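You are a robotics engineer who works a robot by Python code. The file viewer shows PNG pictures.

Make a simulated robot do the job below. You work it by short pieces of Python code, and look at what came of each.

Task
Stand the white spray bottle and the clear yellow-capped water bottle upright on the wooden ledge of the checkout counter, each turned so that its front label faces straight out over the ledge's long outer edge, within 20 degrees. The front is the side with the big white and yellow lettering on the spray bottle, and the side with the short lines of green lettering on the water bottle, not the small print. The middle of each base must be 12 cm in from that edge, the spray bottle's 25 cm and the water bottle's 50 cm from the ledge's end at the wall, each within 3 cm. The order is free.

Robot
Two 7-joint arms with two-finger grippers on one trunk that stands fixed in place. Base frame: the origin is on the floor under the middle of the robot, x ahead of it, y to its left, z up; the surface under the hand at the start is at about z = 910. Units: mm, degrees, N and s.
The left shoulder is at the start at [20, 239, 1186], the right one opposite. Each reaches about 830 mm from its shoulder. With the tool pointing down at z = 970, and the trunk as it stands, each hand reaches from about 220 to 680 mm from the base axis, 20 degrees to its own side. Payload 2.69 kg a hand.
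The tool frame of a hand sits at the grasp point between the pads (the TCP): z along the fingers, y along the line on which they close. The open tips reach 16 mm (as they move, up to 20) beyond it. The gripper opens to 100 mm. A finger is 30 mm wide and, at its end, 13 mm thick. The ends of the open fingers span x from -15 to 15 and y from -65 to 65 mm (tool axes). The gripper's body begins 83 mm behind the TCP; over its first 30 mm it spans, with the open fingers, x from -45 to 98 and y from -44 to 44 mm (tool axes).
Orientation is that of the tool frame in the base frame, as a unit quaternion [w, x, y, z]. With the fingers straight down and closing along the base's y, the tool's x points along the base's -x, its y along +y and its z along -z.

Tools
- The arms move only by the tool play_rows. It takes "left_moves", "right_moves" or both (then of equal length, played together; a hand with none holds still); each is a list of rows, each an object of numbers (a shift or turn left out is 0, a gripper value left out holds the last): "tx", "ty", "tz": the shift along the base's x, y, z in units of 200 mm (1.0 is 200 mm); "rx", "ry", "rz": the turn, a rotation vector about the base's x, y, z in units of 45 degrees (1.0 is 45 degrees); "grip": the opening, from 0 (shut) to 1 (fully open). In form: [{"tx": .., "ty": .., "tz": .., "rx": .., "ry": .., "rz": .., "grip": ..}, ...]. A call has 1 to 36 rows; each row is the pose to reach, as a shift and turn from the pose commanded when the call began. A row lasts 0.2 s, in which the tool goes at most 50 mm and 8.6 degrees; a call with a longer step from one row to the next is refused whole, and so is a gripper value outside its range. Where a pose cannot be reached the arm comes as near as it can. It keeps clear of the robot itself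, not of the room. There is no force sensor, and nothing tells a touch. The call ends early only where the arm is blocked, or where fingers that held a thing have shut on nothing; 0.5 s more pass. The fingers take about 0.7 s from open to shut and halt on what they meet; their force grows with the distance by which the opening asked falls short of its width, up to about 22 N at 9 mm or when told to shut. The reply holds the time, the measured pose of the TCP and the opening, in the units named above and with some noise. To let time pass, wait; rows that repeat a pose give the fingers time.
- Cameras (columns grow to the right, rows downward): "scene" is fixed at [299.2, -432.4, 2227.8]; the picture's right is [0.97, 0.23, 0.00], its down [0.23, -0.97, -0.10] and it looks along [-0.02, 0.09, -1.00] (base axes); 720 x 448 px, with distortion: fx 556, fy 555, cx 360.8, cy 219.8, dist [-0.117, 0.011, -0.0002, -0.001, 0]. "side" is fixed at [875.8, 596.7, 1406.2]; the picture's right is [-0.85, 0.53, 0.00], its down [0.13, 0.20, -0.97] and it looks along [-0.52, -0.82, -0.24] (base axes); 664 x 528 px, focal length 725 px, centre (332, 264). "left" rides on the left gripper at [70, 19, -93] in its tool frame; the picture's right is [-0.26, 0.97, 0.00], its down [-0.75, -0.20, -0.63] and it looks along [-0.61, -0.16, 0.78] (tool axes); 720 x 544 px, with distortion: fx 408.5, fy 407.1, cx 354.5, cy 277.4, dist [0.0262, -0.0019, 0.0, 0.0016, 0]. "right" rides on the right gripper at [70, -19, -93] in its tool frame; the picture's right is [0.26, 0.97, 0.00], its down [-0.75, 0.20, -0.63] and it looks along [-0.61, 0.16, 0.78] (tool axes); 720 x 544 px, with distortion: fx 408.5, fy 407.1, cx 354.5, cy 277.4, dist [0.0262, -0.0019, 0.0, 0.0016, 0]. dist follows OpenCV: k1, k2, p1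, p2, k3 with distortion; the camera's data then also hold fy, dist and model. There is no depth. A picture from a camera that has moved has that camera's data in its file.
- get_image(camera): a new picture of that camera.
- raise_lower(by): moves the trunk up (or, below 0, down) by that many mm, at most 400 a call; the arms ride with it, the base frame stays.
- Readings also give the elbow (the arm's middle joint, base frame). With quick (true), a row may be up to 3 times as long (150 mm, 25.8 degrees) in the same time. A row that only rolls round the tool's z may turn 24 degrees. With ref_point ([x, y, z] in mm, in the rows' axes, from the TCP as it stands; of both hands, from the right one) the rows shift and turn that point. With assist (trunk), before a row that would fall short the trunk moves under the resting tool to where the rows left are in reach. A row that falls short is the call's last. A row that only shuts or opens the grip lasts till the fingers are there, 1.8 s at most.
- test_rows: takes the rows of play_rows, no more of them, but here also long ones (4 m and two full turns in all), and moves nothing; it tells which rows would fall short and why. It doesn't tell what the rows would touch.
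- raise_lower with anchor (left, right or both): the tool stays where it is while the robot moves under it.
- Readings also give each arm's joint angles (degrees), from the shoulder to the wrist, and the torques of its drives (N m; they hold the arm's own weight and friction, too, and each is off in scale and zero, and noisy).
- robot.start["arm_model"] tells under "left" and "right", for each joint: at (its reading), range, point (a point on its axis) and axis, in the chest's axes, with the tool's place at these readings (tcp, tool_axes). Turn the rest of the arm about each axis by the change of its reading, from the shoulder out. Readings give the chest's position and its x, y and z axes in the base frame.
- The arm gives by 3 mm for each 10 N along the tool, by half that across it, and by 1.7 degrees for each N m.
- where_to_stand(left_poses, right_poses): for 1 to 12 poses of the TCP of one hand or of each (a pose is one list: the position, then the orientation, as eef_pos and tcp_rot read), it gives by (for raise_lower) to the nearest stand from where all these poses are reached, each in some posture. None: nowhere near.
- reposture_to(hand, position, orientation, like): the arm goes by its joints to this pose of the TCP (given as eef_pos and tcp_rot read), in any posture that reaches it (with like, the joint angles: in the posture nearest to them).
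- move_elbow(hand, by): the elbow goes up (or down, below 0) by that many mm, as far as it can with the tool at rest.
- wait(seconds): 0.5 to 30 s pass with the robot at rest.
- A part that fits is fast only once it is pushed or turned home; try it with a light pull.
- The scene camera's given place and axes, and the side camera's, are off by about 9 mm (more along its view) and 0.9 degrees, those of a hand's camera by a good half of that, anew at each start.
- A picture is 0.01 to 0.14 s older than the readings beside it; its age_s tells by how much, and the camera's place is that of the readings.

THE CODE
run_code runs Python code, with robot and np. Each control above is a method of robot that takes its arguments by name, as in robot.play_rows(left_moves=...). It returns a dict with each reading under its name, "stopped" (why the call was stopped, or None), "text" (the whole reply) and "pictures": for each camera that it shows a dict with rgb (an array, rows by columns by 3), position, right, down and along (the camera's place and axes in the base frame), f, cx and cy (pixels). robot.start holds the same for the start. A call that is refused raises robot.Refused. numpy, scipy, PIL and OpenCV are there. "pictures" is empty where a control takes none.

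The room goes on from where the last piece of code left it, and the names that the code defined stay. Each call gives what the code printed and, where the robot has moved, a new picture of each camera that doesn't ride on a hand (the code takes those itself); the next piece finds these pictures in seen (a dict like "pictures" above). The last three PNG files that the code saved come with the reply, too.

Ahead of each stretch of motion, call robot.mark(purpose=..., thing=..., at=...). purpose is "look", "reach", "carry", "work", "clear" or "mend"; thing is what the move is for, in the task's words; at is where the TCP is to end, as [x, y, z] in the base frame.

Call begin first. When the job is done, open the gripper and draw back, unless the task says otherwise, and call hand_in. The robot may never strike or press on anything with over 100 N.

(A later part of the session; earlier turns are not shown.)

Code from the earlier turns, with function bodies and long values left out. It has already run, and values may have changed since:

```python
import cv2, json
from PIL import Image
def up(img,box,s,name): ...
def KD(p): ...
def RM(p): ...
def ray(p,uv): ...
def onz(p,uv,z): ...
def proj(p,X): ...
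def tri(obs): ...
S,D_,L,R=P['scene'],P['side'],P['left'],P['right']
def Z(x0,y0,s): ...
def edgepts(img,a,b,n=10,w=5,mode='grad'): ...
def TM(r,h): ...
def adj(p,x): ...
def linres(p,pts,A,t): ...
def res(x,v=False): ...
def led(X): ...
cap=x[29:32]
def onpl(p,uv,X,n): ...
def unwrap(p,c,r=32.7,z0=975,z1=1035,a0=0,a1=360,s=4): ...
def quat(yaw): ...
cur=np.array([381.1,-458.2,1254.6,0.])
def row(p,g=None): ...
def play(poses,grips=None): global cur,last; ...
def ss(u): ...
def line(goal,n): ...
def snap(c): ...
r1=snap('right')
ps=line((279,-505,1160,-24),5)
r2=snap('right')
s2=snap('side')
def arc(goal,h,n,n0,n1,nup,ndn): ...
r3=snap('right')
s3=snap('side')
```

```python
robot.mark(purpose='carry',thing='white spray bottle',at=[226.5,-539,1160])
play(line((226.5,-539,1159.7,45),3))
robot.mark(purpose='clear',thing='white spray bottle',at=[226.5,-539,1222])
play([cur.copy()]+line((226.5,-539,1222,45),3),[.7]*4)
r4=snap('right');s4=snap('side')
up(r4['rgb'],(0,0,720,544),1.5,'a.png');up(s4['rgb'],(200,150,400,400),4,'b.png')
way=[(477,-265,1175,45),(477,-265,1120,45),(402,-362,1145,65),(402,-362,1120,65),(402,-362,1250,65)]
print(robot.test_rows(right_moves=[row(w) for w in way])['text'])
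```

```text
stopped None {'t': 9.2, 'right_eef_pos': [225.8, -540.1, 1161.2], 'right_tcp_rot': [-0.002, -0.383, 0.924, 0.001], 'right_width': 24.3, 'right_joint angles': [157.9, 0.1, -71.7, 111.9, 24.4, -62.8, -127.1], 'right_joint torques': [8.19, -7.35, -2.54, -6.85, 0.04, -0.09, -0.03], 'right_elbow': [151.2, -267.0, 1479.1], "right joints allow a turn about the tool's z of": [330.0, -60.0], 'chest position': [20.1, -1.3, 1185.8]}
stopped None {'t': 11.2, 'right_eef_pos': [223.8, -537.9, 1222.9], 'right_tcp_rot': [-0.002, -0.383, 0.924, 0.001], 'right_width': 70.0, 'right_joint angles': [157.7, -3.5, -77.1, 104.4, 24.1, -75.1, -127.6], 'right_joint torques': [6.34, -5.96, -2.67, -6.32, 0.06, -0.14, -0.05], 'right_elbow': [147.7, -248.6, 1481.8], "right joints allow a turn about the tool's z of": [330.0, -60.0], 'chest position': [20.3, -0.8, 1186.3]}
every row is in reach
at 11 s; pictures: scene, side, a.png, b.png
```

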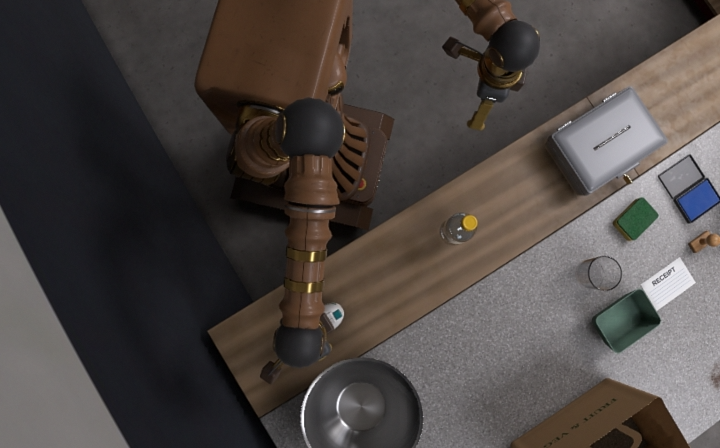

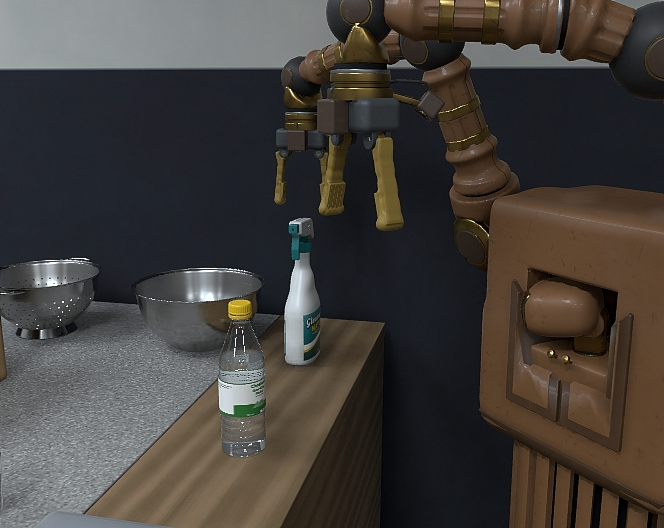

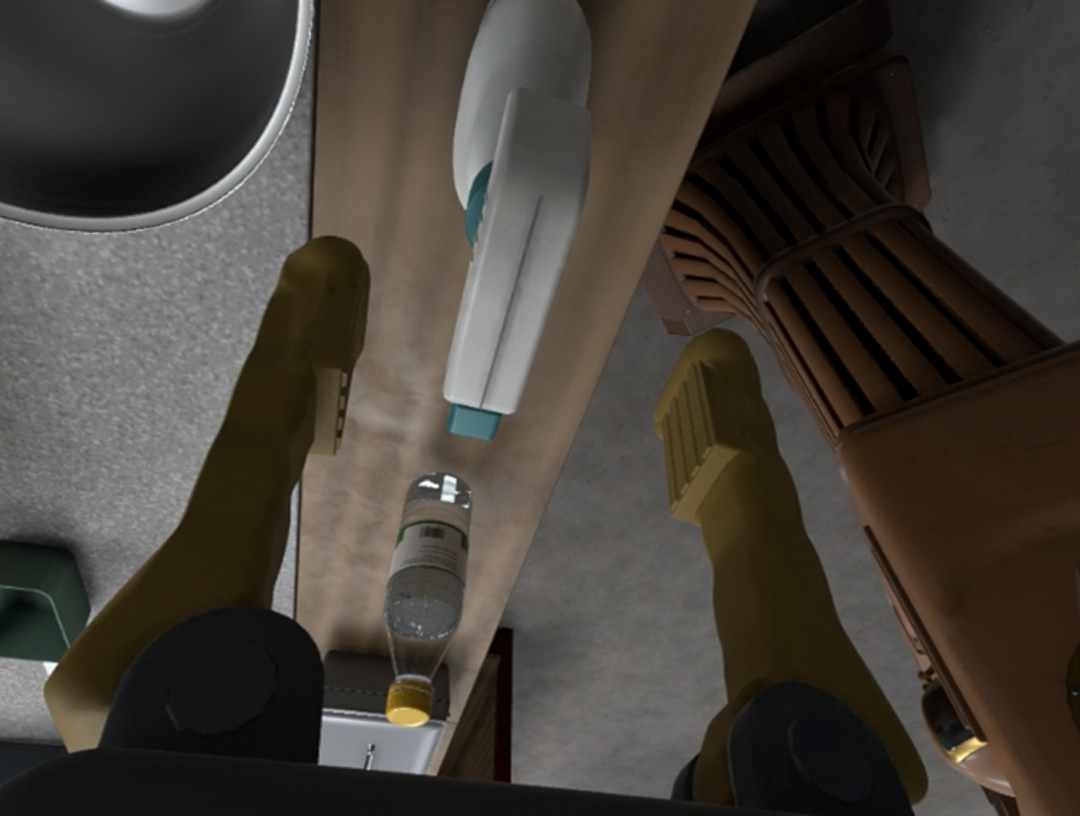

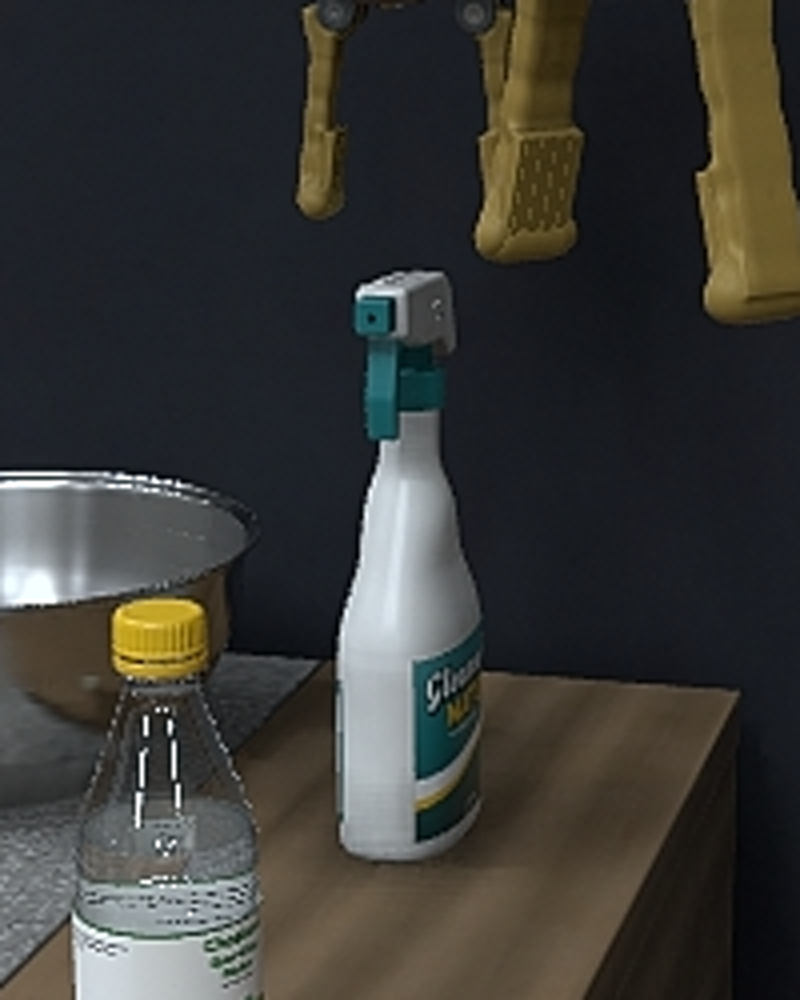

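```python
robot.mark(purpose='reach',thing='clear yellow-capped water bottle',at=[477.5,-265,1120])
ps=line((477.5,-265,1170,45),13)
for i,p in enumerate(ps): p[2]=1222-52*ss((i+1-4)/9)
play(ps)
r5=snap('right');s5=snap('side');l5=snap('left')
im=r5['rgb'].copy()
cv2.circle(im,tuple(int(round(v)) for v in proj(r5,cap)[0]),3,(255,0,0),-1)
up(im,(0,0,720,544),1.5,'a.png');up(s5['rgb'],(160,200,360,470),4,'b.png');up(l5['rgb'],(0,0,720,544),1.5,'c.png')
```

```text
stopped None {'t': 14.6, 'right_eef_pos': [474.8, -264.3, 1171.2], 'right_tcp_rot': [-0.005, -0.383, 0.924, 0.002], 'right_width': 70.0, 'right_joint angles': [154.6, -14.4, -20.6, 91.2, 22.8, -69.5, -66.7], 'right_joint torques': [12.12, 0.91, -1.95, -5.7, 0.05, 0.01, -0.02], 'right_elbow': [179.7, -168.1, 1456.8], "right joints allow a turn about the tool's z of": [30.0, -160.0], 'chest position': [20.5, -0.4, 1185.8]}
at 15 s; pictures: scene, side, a.png, b.png, c.png
```

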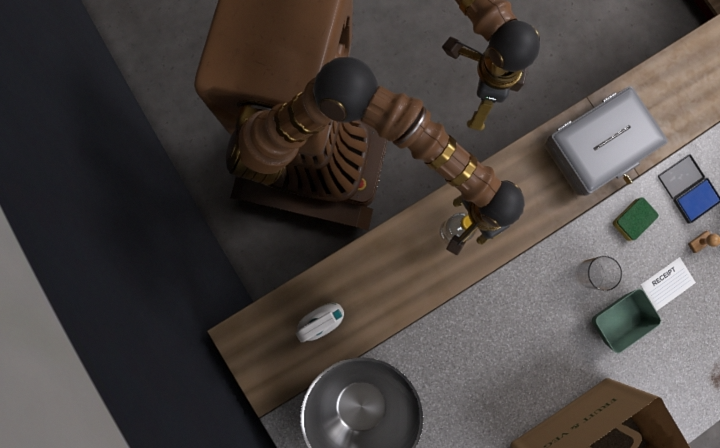

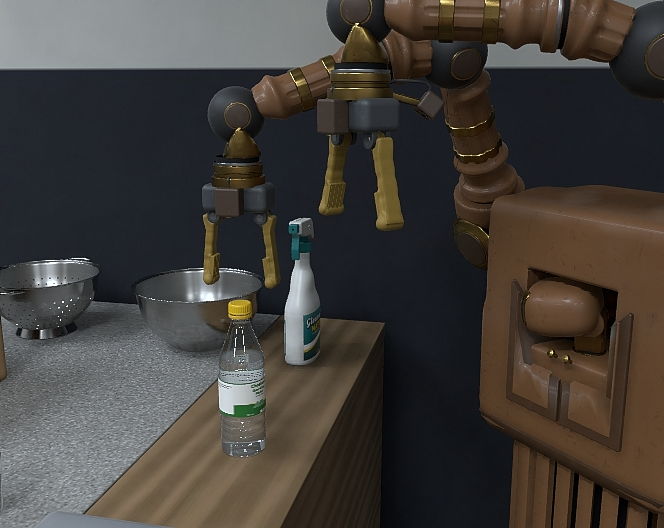

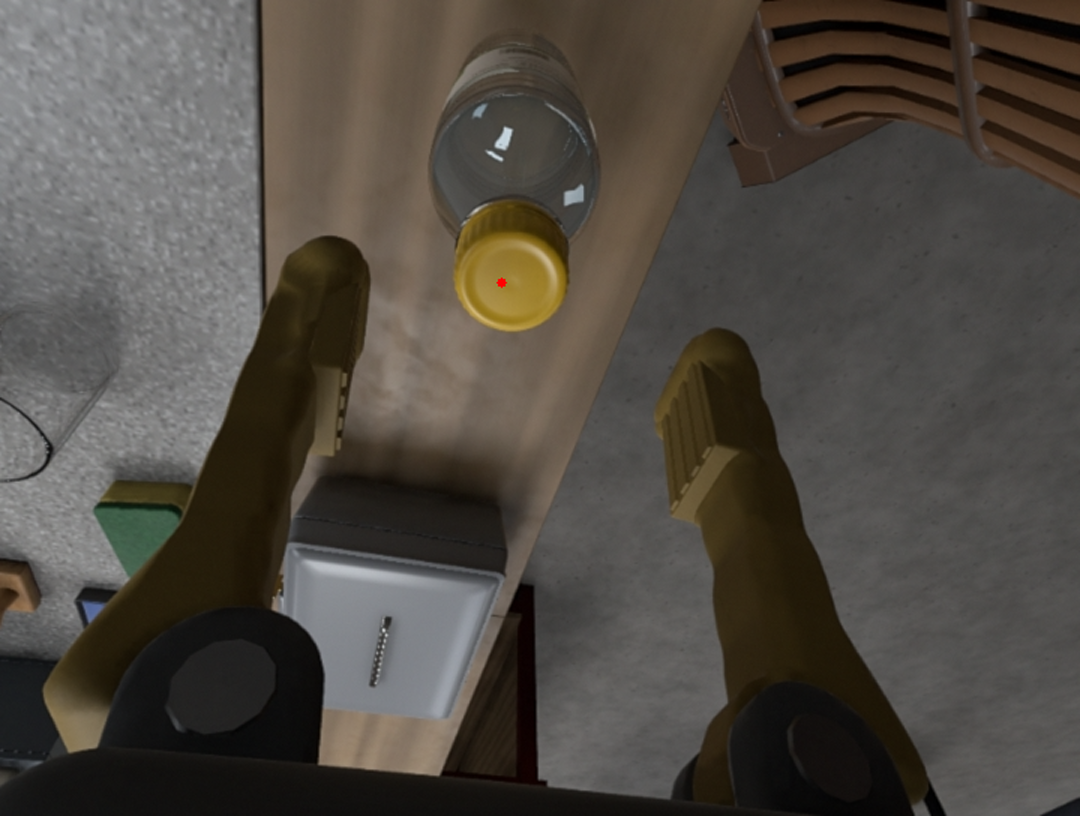

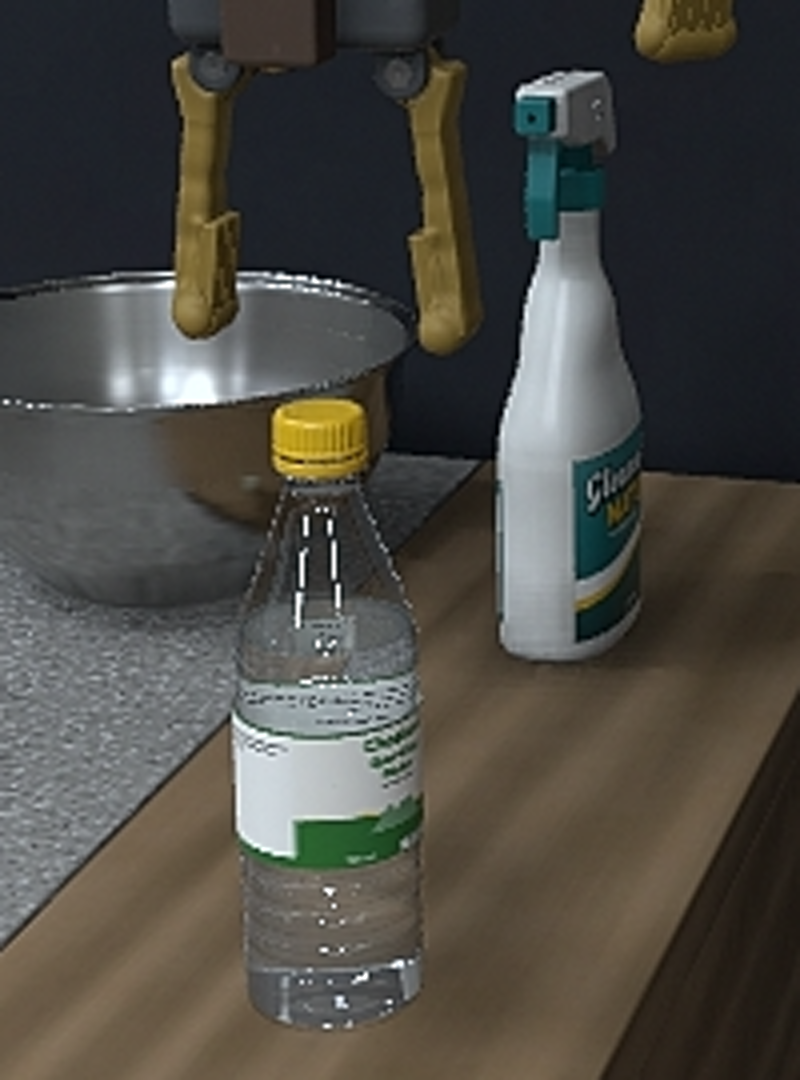

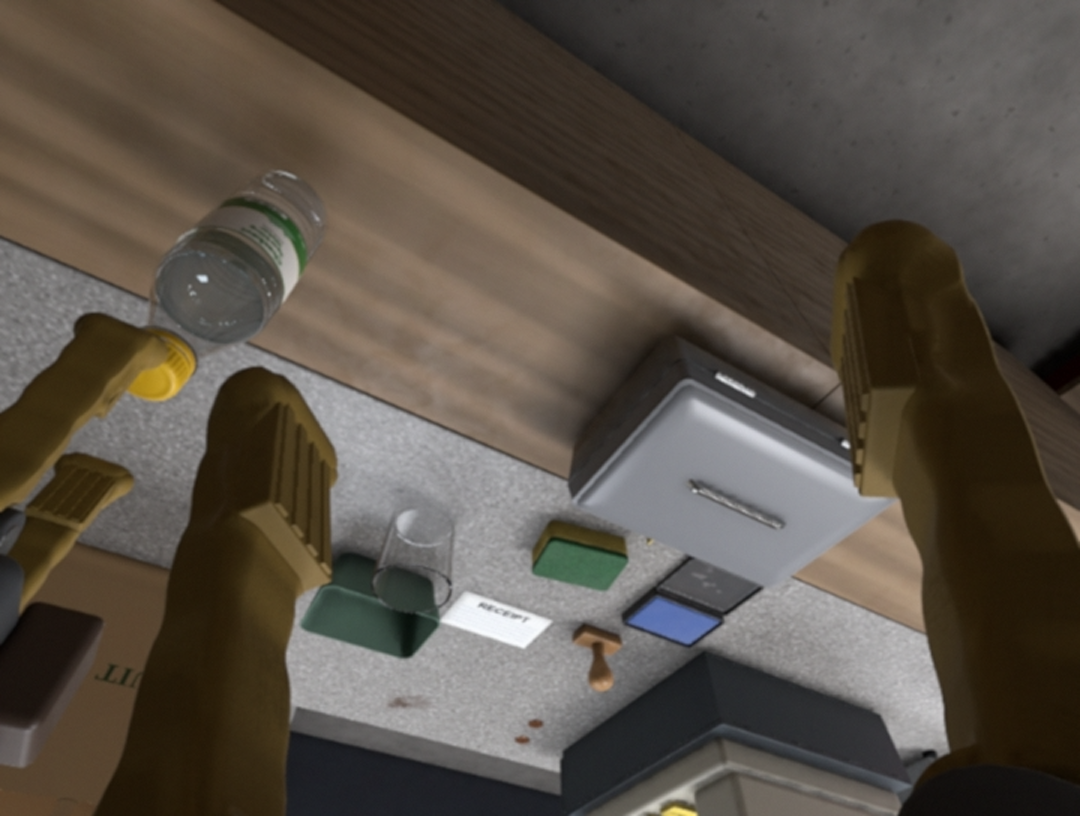

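```python
print(onz(r5,Z(0,0,1.5)(513,283),1128.3))
robot.mark(purpose='reach',thing='clear yellow-capped water bottle',at=[478,-264.3,1120])
ps=line((478,-264.3,1120,45),4)
play(ps+[ps[-1]],[.7,.66,.62,.58,0])
r6=snap('right');s6=snap('side');l6=snap('left')
up(r6['rgb'],(0,0,720,544),1.5,'a.png');up(s6['rgb'],(160,200,360,470),4,'b.png');up(l6['rgb'],(0,80,260,380),3,'c.png')
```

```text
[ 474.7 -263.8 1128.3]
stopped None {'t': 16.5, 'right_eef_pos': [476.4, -265.7, 1119.2], 'right_tcp_rot': [-0.003, -0.383, 0.924, 0.002], 'right_width': 26.3, 'right_joint angles': [152.0, -11.7, -16.6, 96.0, 20.9, -60.4, -65.2], 'right_joint torques': [12.4, 1.36, -1.9, -5.9, -0.05, -0.14, -0.02], 'right_elbow': [192.5, -181.5, 1454.8], "right joints allow a turn about the tool's z of": [40.0, -160.0], 'chest position': [20.6, -0.4, 1185.7]}
at 17 s; pictures: scene, side, a.png, b.png, c.png
```

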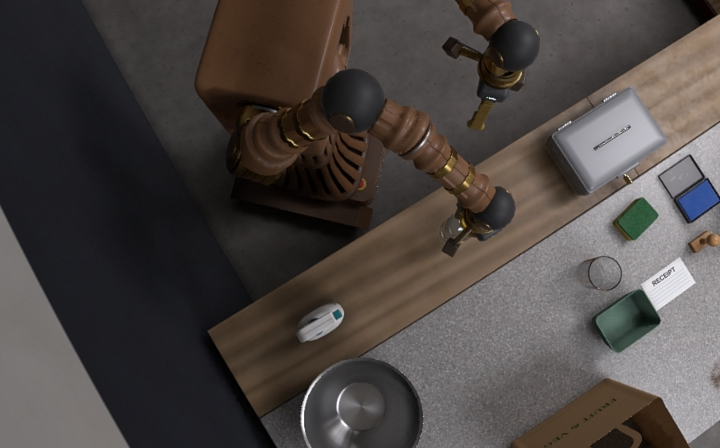

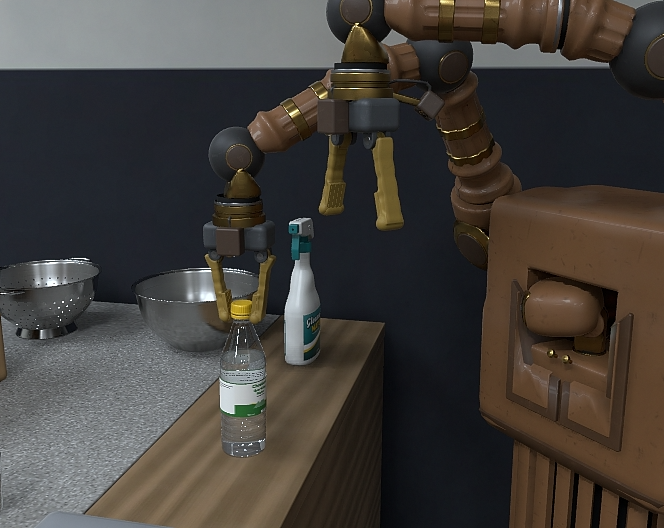

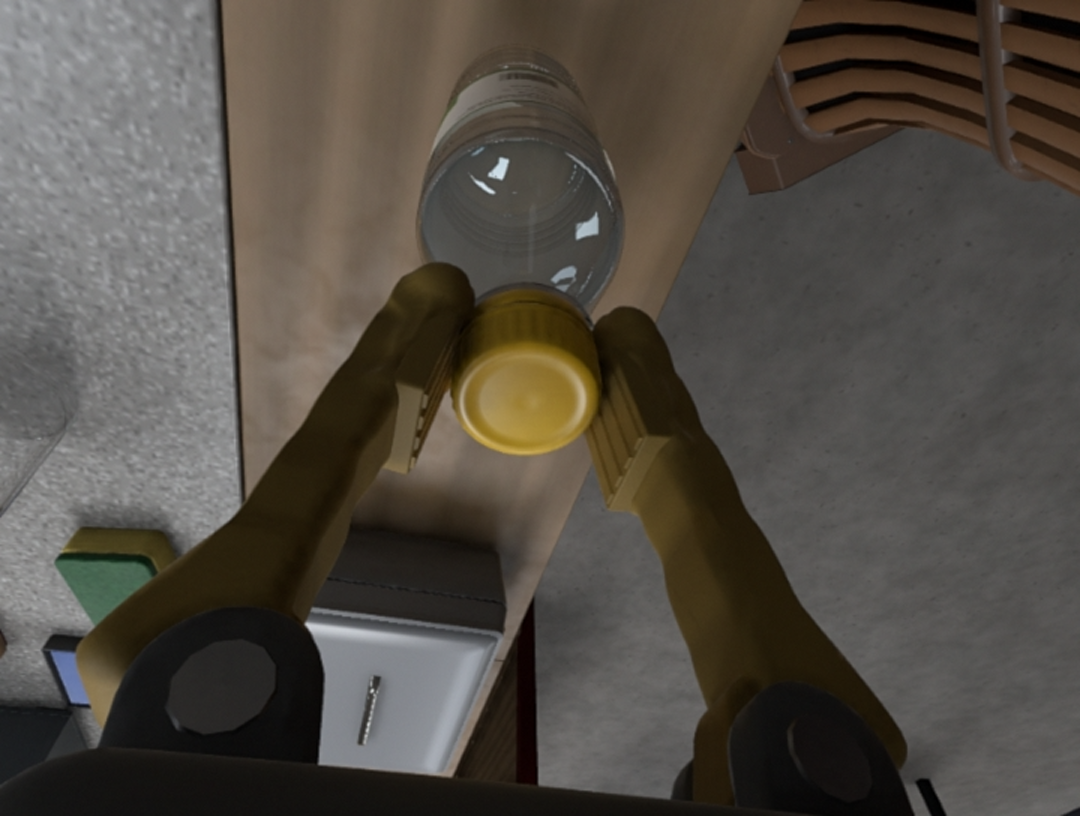

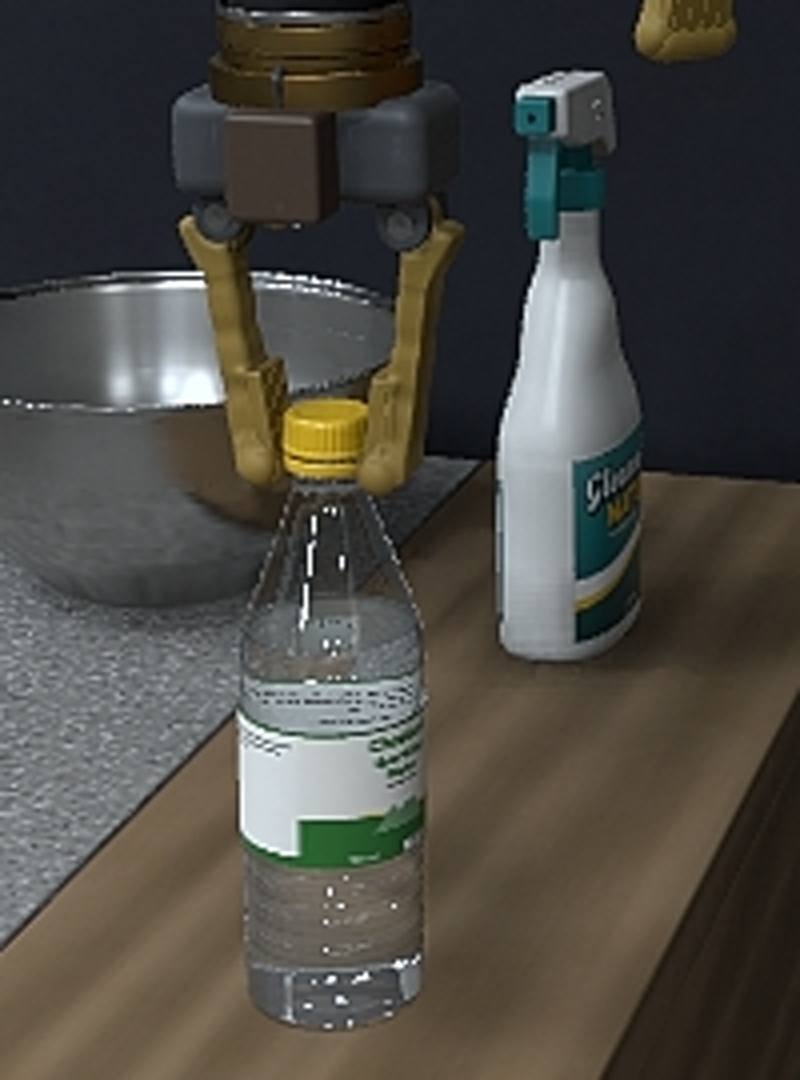

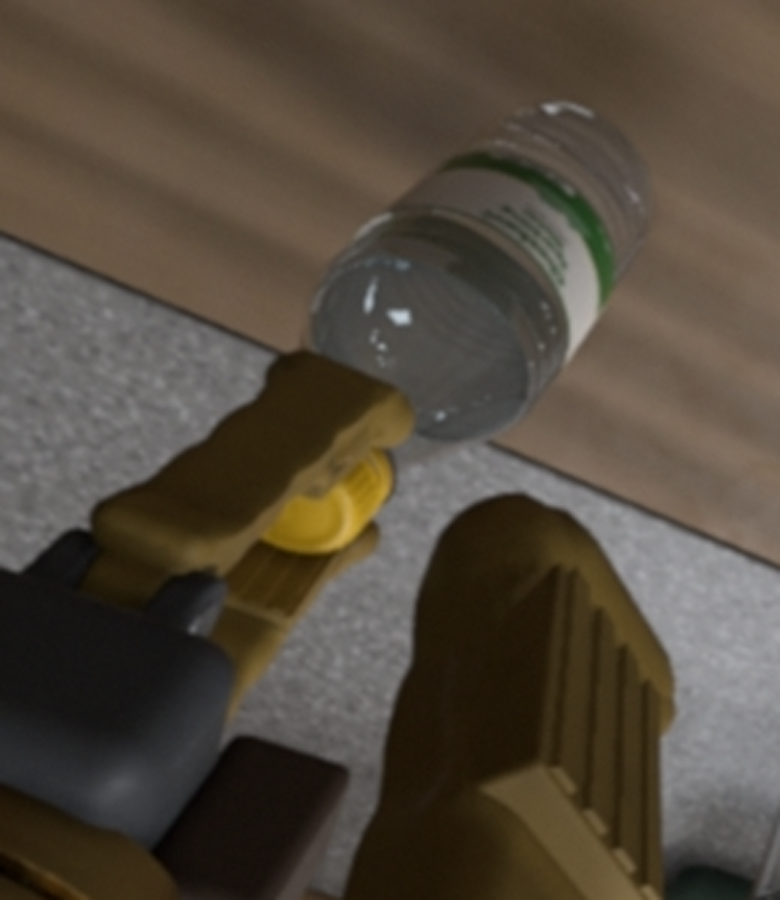

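```python
robot.mark(purpose='carry',thing='clear yellow-capped water bottle',at=[404.5,-362,1120])
play(arc((404.5,-362,1133,65),24,11,2,11,3,4))
r7=snap('right');s7=snap('side');l7=snap('left')
up(r7['rgb'],(0,0,720,544),1.5,'a.png');up(s7['rgb'],(160,200,360,470),4,'b.png');up(l7['rgb'],(0,0,260,300),3,'c.png')
```

```text
stopped None {'t': 19.2, 'right_eef_pos': [402.8, -362.6, 1132.3], 'right_tcp_rot': [0.001, -0.538, 0.843, 0.003], 'right_width': 26.3, 'right_joint angles': [162.9, 0.9, -21.9, 108.0, 7.5, -55.3, -90.5], 'right_joint torques': [11.88, -2.69, -0.64, -6.74, -0.09, 0.02, -0.04], 'right_elbow': [143.1, -254.5, 1486.5], "right joints allow a turn about the tool's z of": [110.0, -130.0], 'chest position': [20.7, -0.7, 1185.8]}
at 19 s; pictures: scene, side, a.png, b.png, c.png
```

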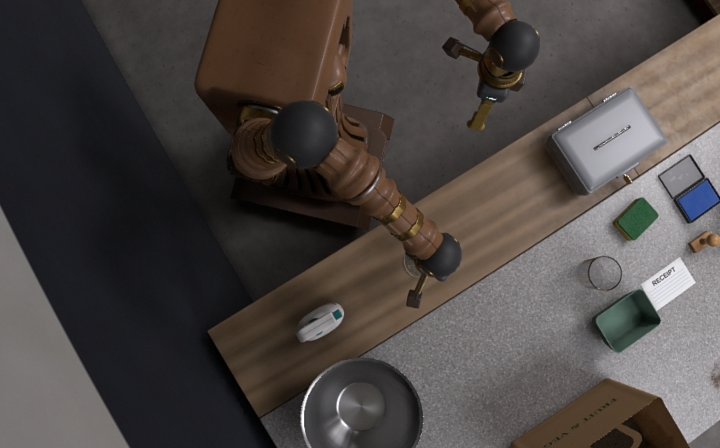

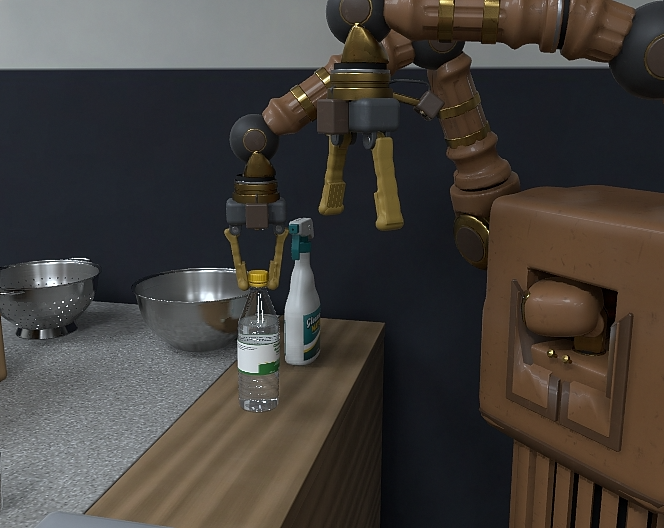

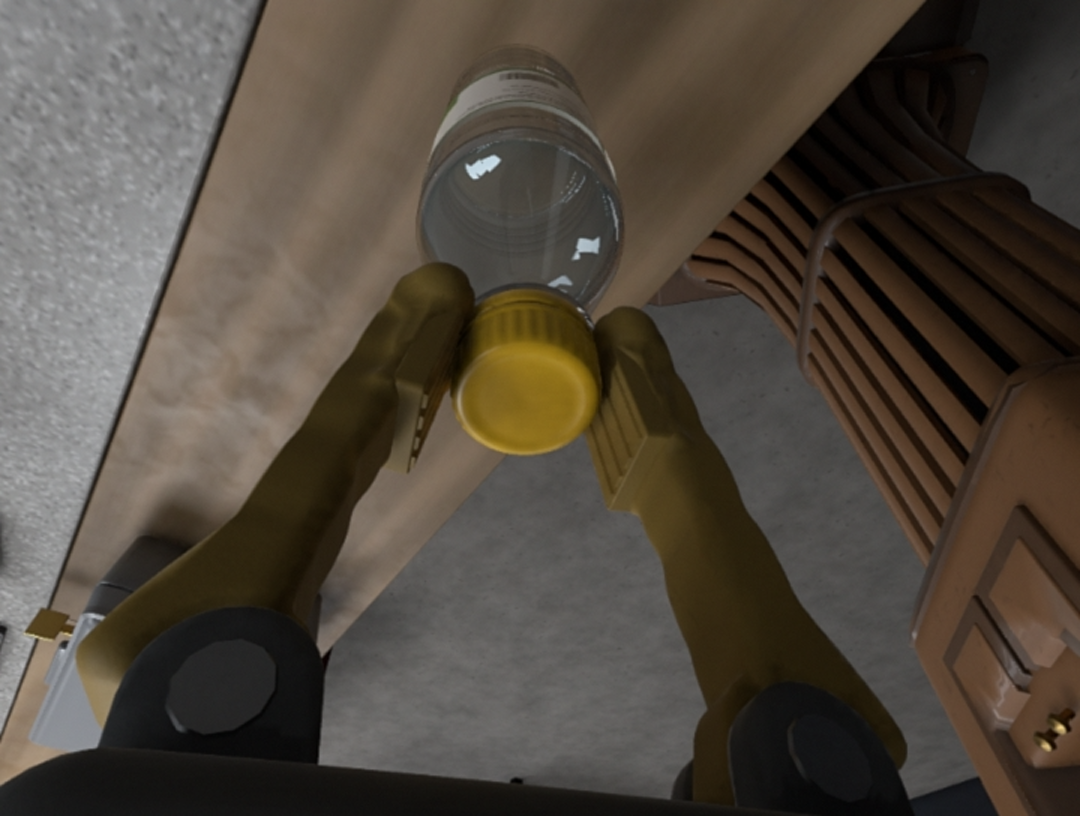

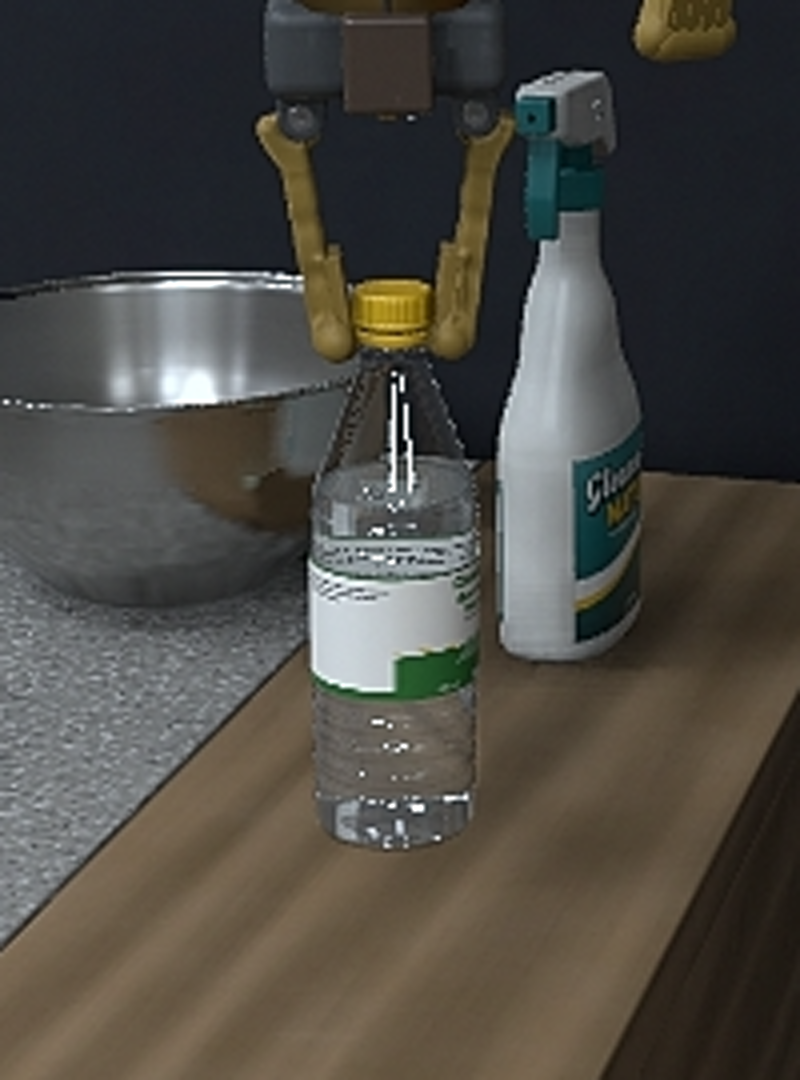

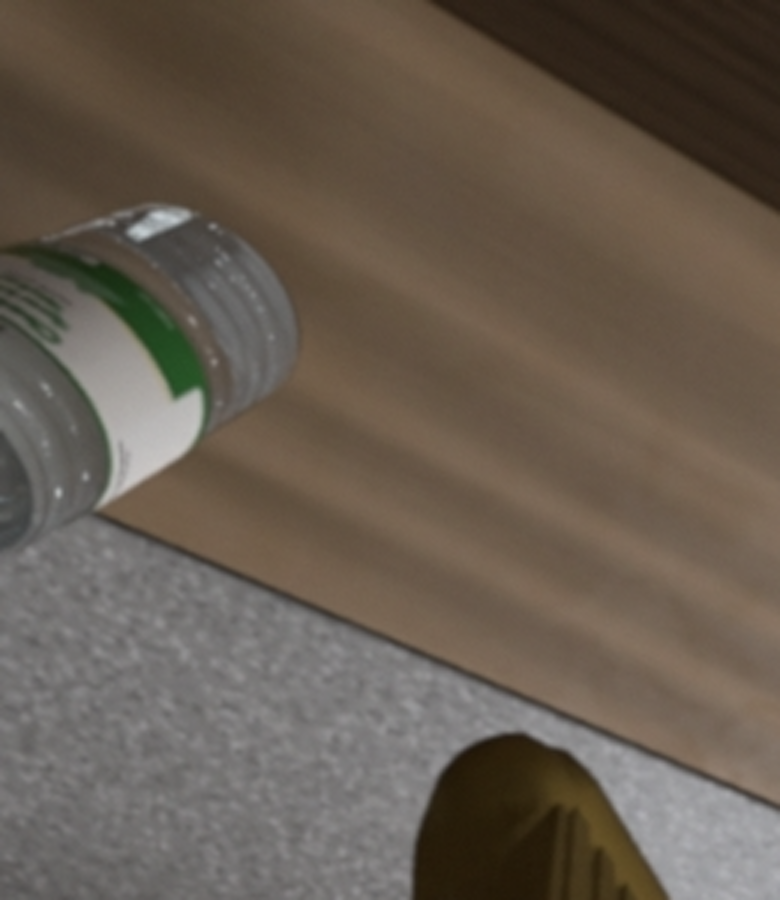

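```python
robot.mark(purpose='carry',thing='clear yellow-capped water bottle',at=[404,-362,1120])
play(line((404,-362,1119.5,65),3))
robot.mark(purpose='clear',thing='clear yellow-capped water bottle',at=[440,-315,1250])
ps=line((440,-315,1250,65),6)
for i,p in enumerate(ps): p[:2]=cur[:2]+(np.array([440,-315])-cur[:2])*ss((i+1-2)/4)
play([cur.copy()]+ps,[.7,.8,.9,1,1,1,1])
r8=snap('right');s8=snap('side');l8=snap('left');c8=snap('scene')
up(r8['rgb'],(0,0,720,544),1.5,'a.png');up(s8['rgb'],(200,200,400,450),4,'b.png');up(c8['rgb'],(190,200,490,430),4,'c.png')
```

```text
stopped None {'t': 20.1, 'right_eef_pos': [402.2, -360.1, 1119.1], 'right_tcp_rot': [0.002, -0.537, 0.843, 0.004], 'right_width': 26.3, 'right_joint angles': [162.2, 1.3, -21.6, 109.5, 7.5, -53.0, -90.5], 'right_joint torques': [10.81, -3.04, -0.35, -5.64, -0.06, -0.07, 0.03], 'right_elbow': [144.7, -256.6, 1485.0], "right joints allow a turn about the tool's z of": [110.0, -140.0], 'chest position': [20.7, -0.6, 1185.8]}
stopped None {'t': 22.5, 'right_eef_pos': [436.0, -316.8, 1251.3], 'right_tcp_rot': [-0.001, -0.536, 0.844, 0.002], 'right_width': 99.7, 'right_joint angles': [165.3, -4.2, -18.7, 88.0, 9.2, -78.7, -84.0], 'right_joint torques': [10.24, -1.3, -0.47, -6.84, 0.07, -0.16, 0.05], 'right_elbow': [129.9, -226.3, 1491.4], "right joints allow a turn about the tool's z of": [100.0, -130.0], 'chest position': [20.8, 0.2, 1184.6]}
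at 22 s; pictures: scene, side, a.png, b.png, c.png
```

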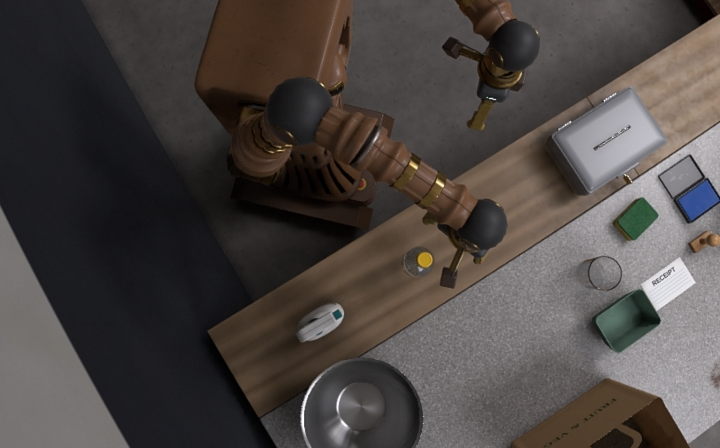

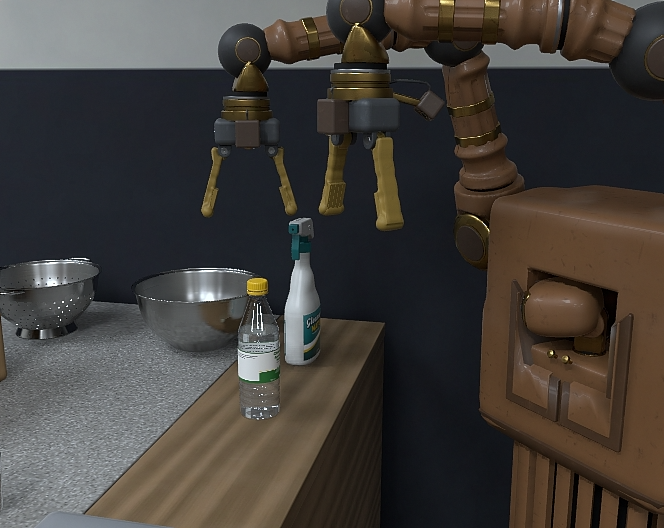

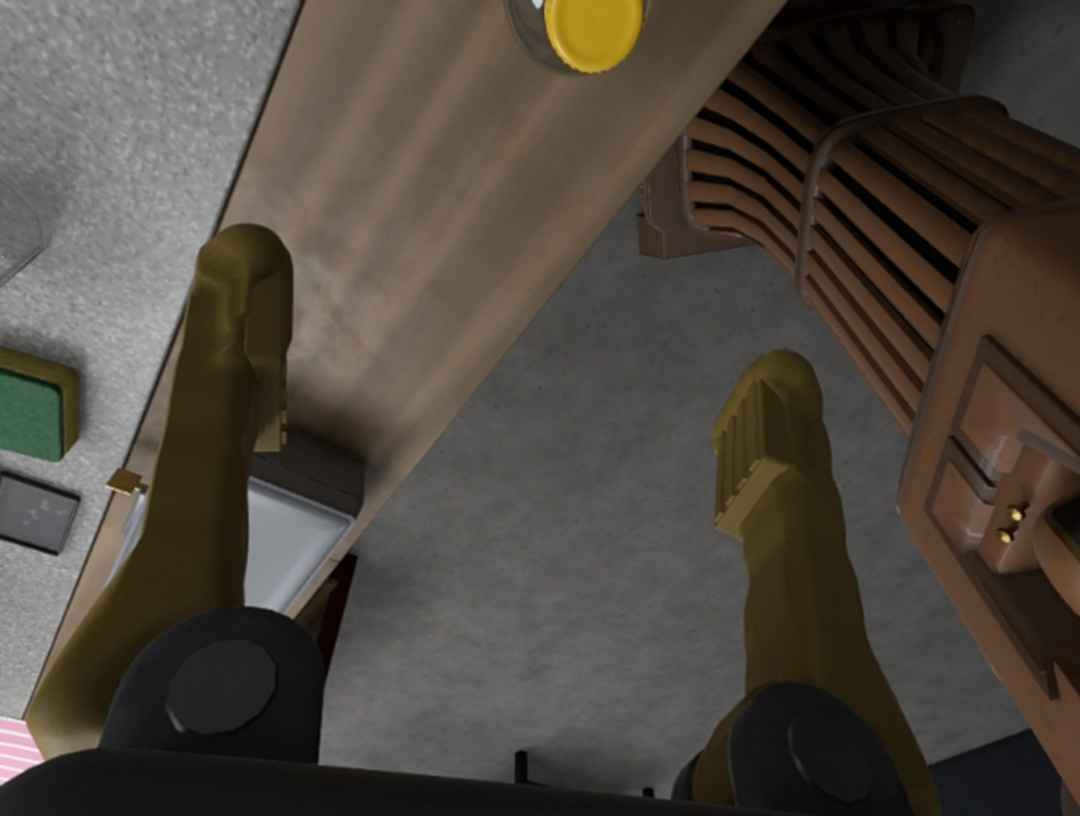

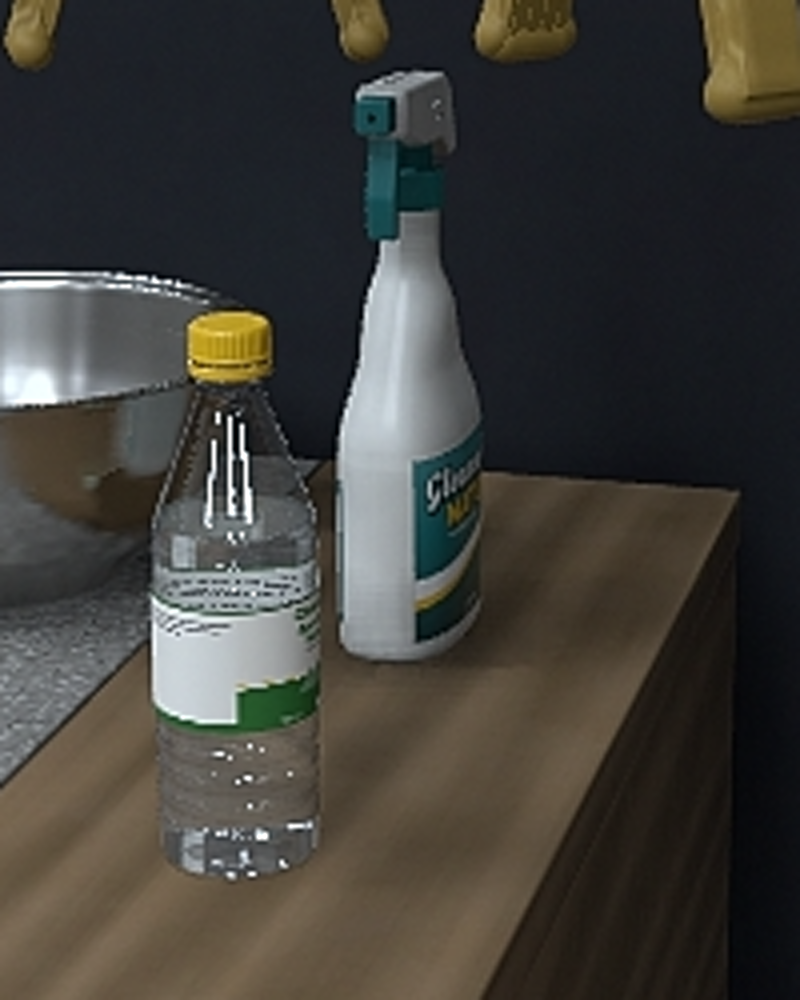

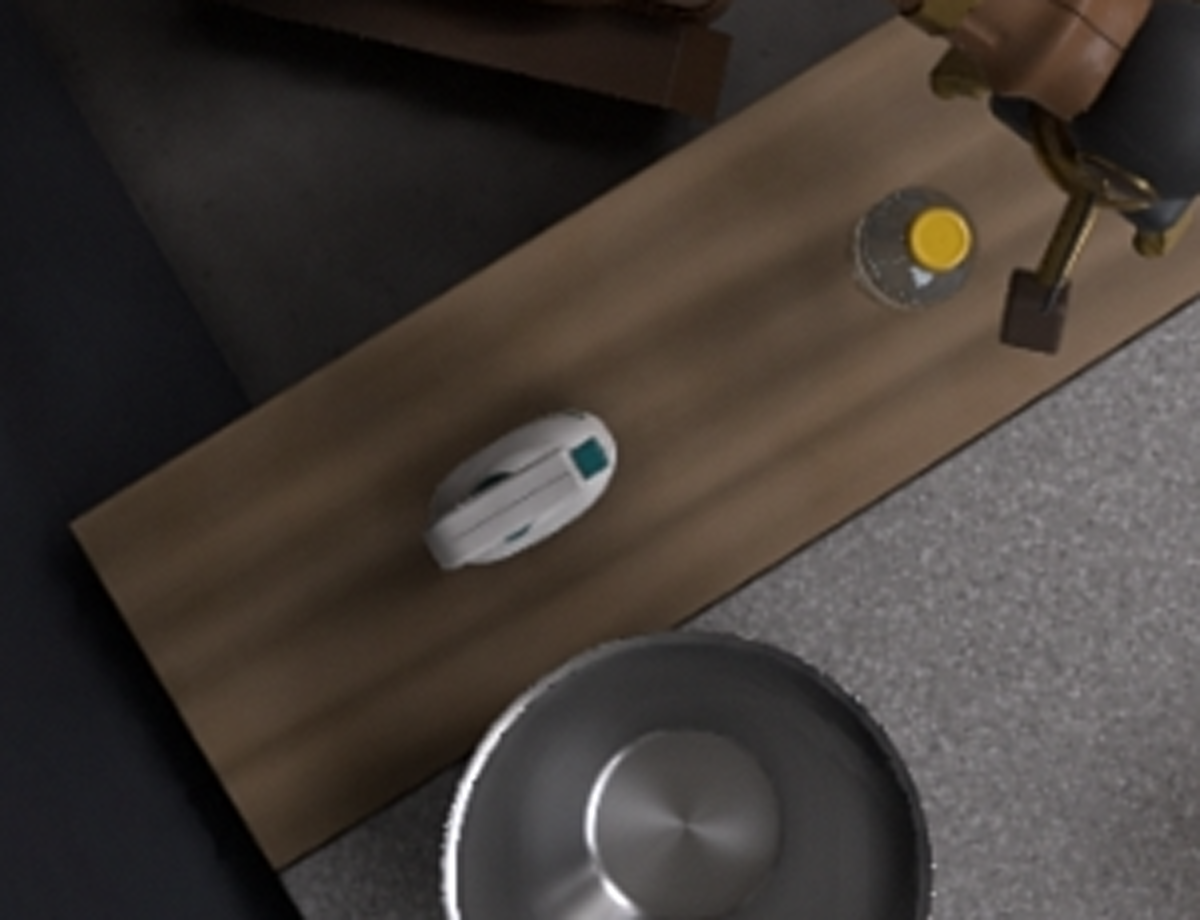

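```python
zc=Z(190,200,4);zb=Z(200,200,4)
cap2,e=tri([(c8,zc(941,239)),(s8,zb(229,319))]);print('water',cap2,led(cap2),e)
f=onz(c8,zc(574,468),1180);b=onz(c8,zc(458,538),1180);d=(f-b)/np.linalg.norm(f-b)
print('spray',led(f-42.6*d),'front heading',np.degrees(np.arctan2(d[1],d[0]))+90)
Image.fromarray(np.vstack([unwrap(p,cap2,z0=965,a0=0,a1=210) for p in [s8,l8]])).save('a.png')
df=np.abs(c8['rgb'].astype(int)-S['rgb'].astype(int)).clip(0,85).astype(np.uint8)*3
Image.fromarray(df).save('b.png')
```

```text
water [ 405.1 -360.3 1129.1] [503.8 120.7 219.6] [0.5, 0.5]
spray [251.  119.4 270.4] front heading 134.46616673990349
at 22 s; pictures: a.png, b.png
```

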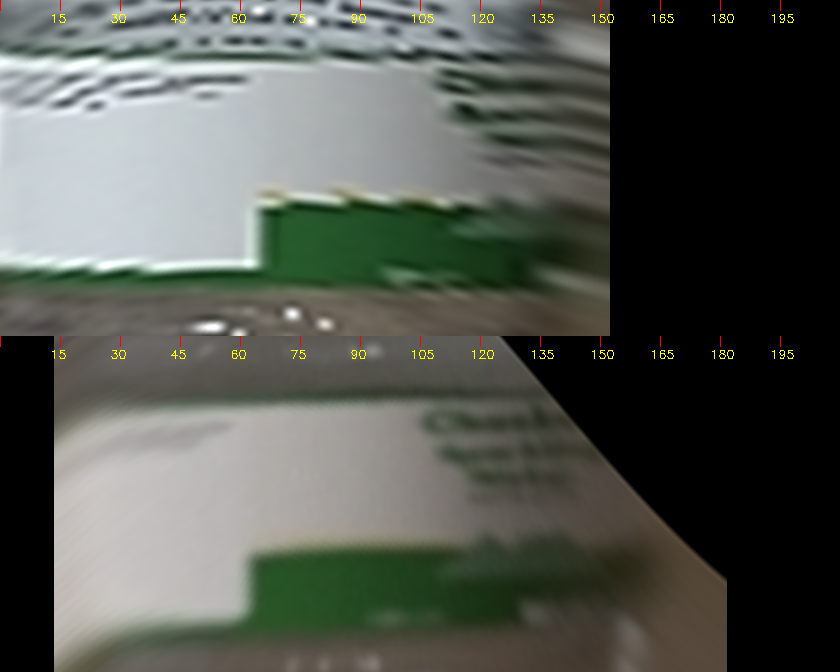

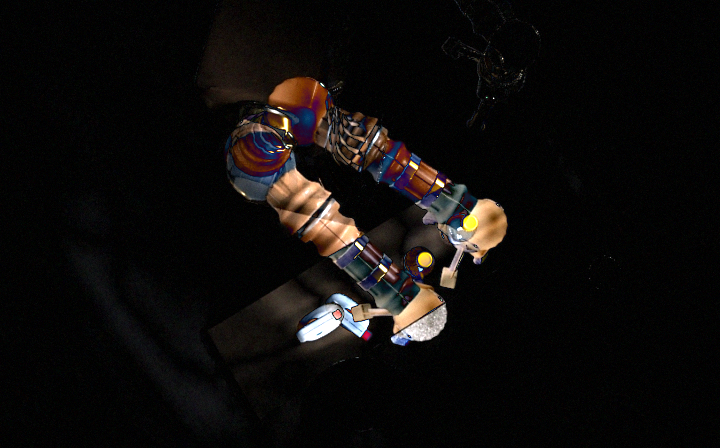

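Request:
hand_in()

```text
Handed in.
```

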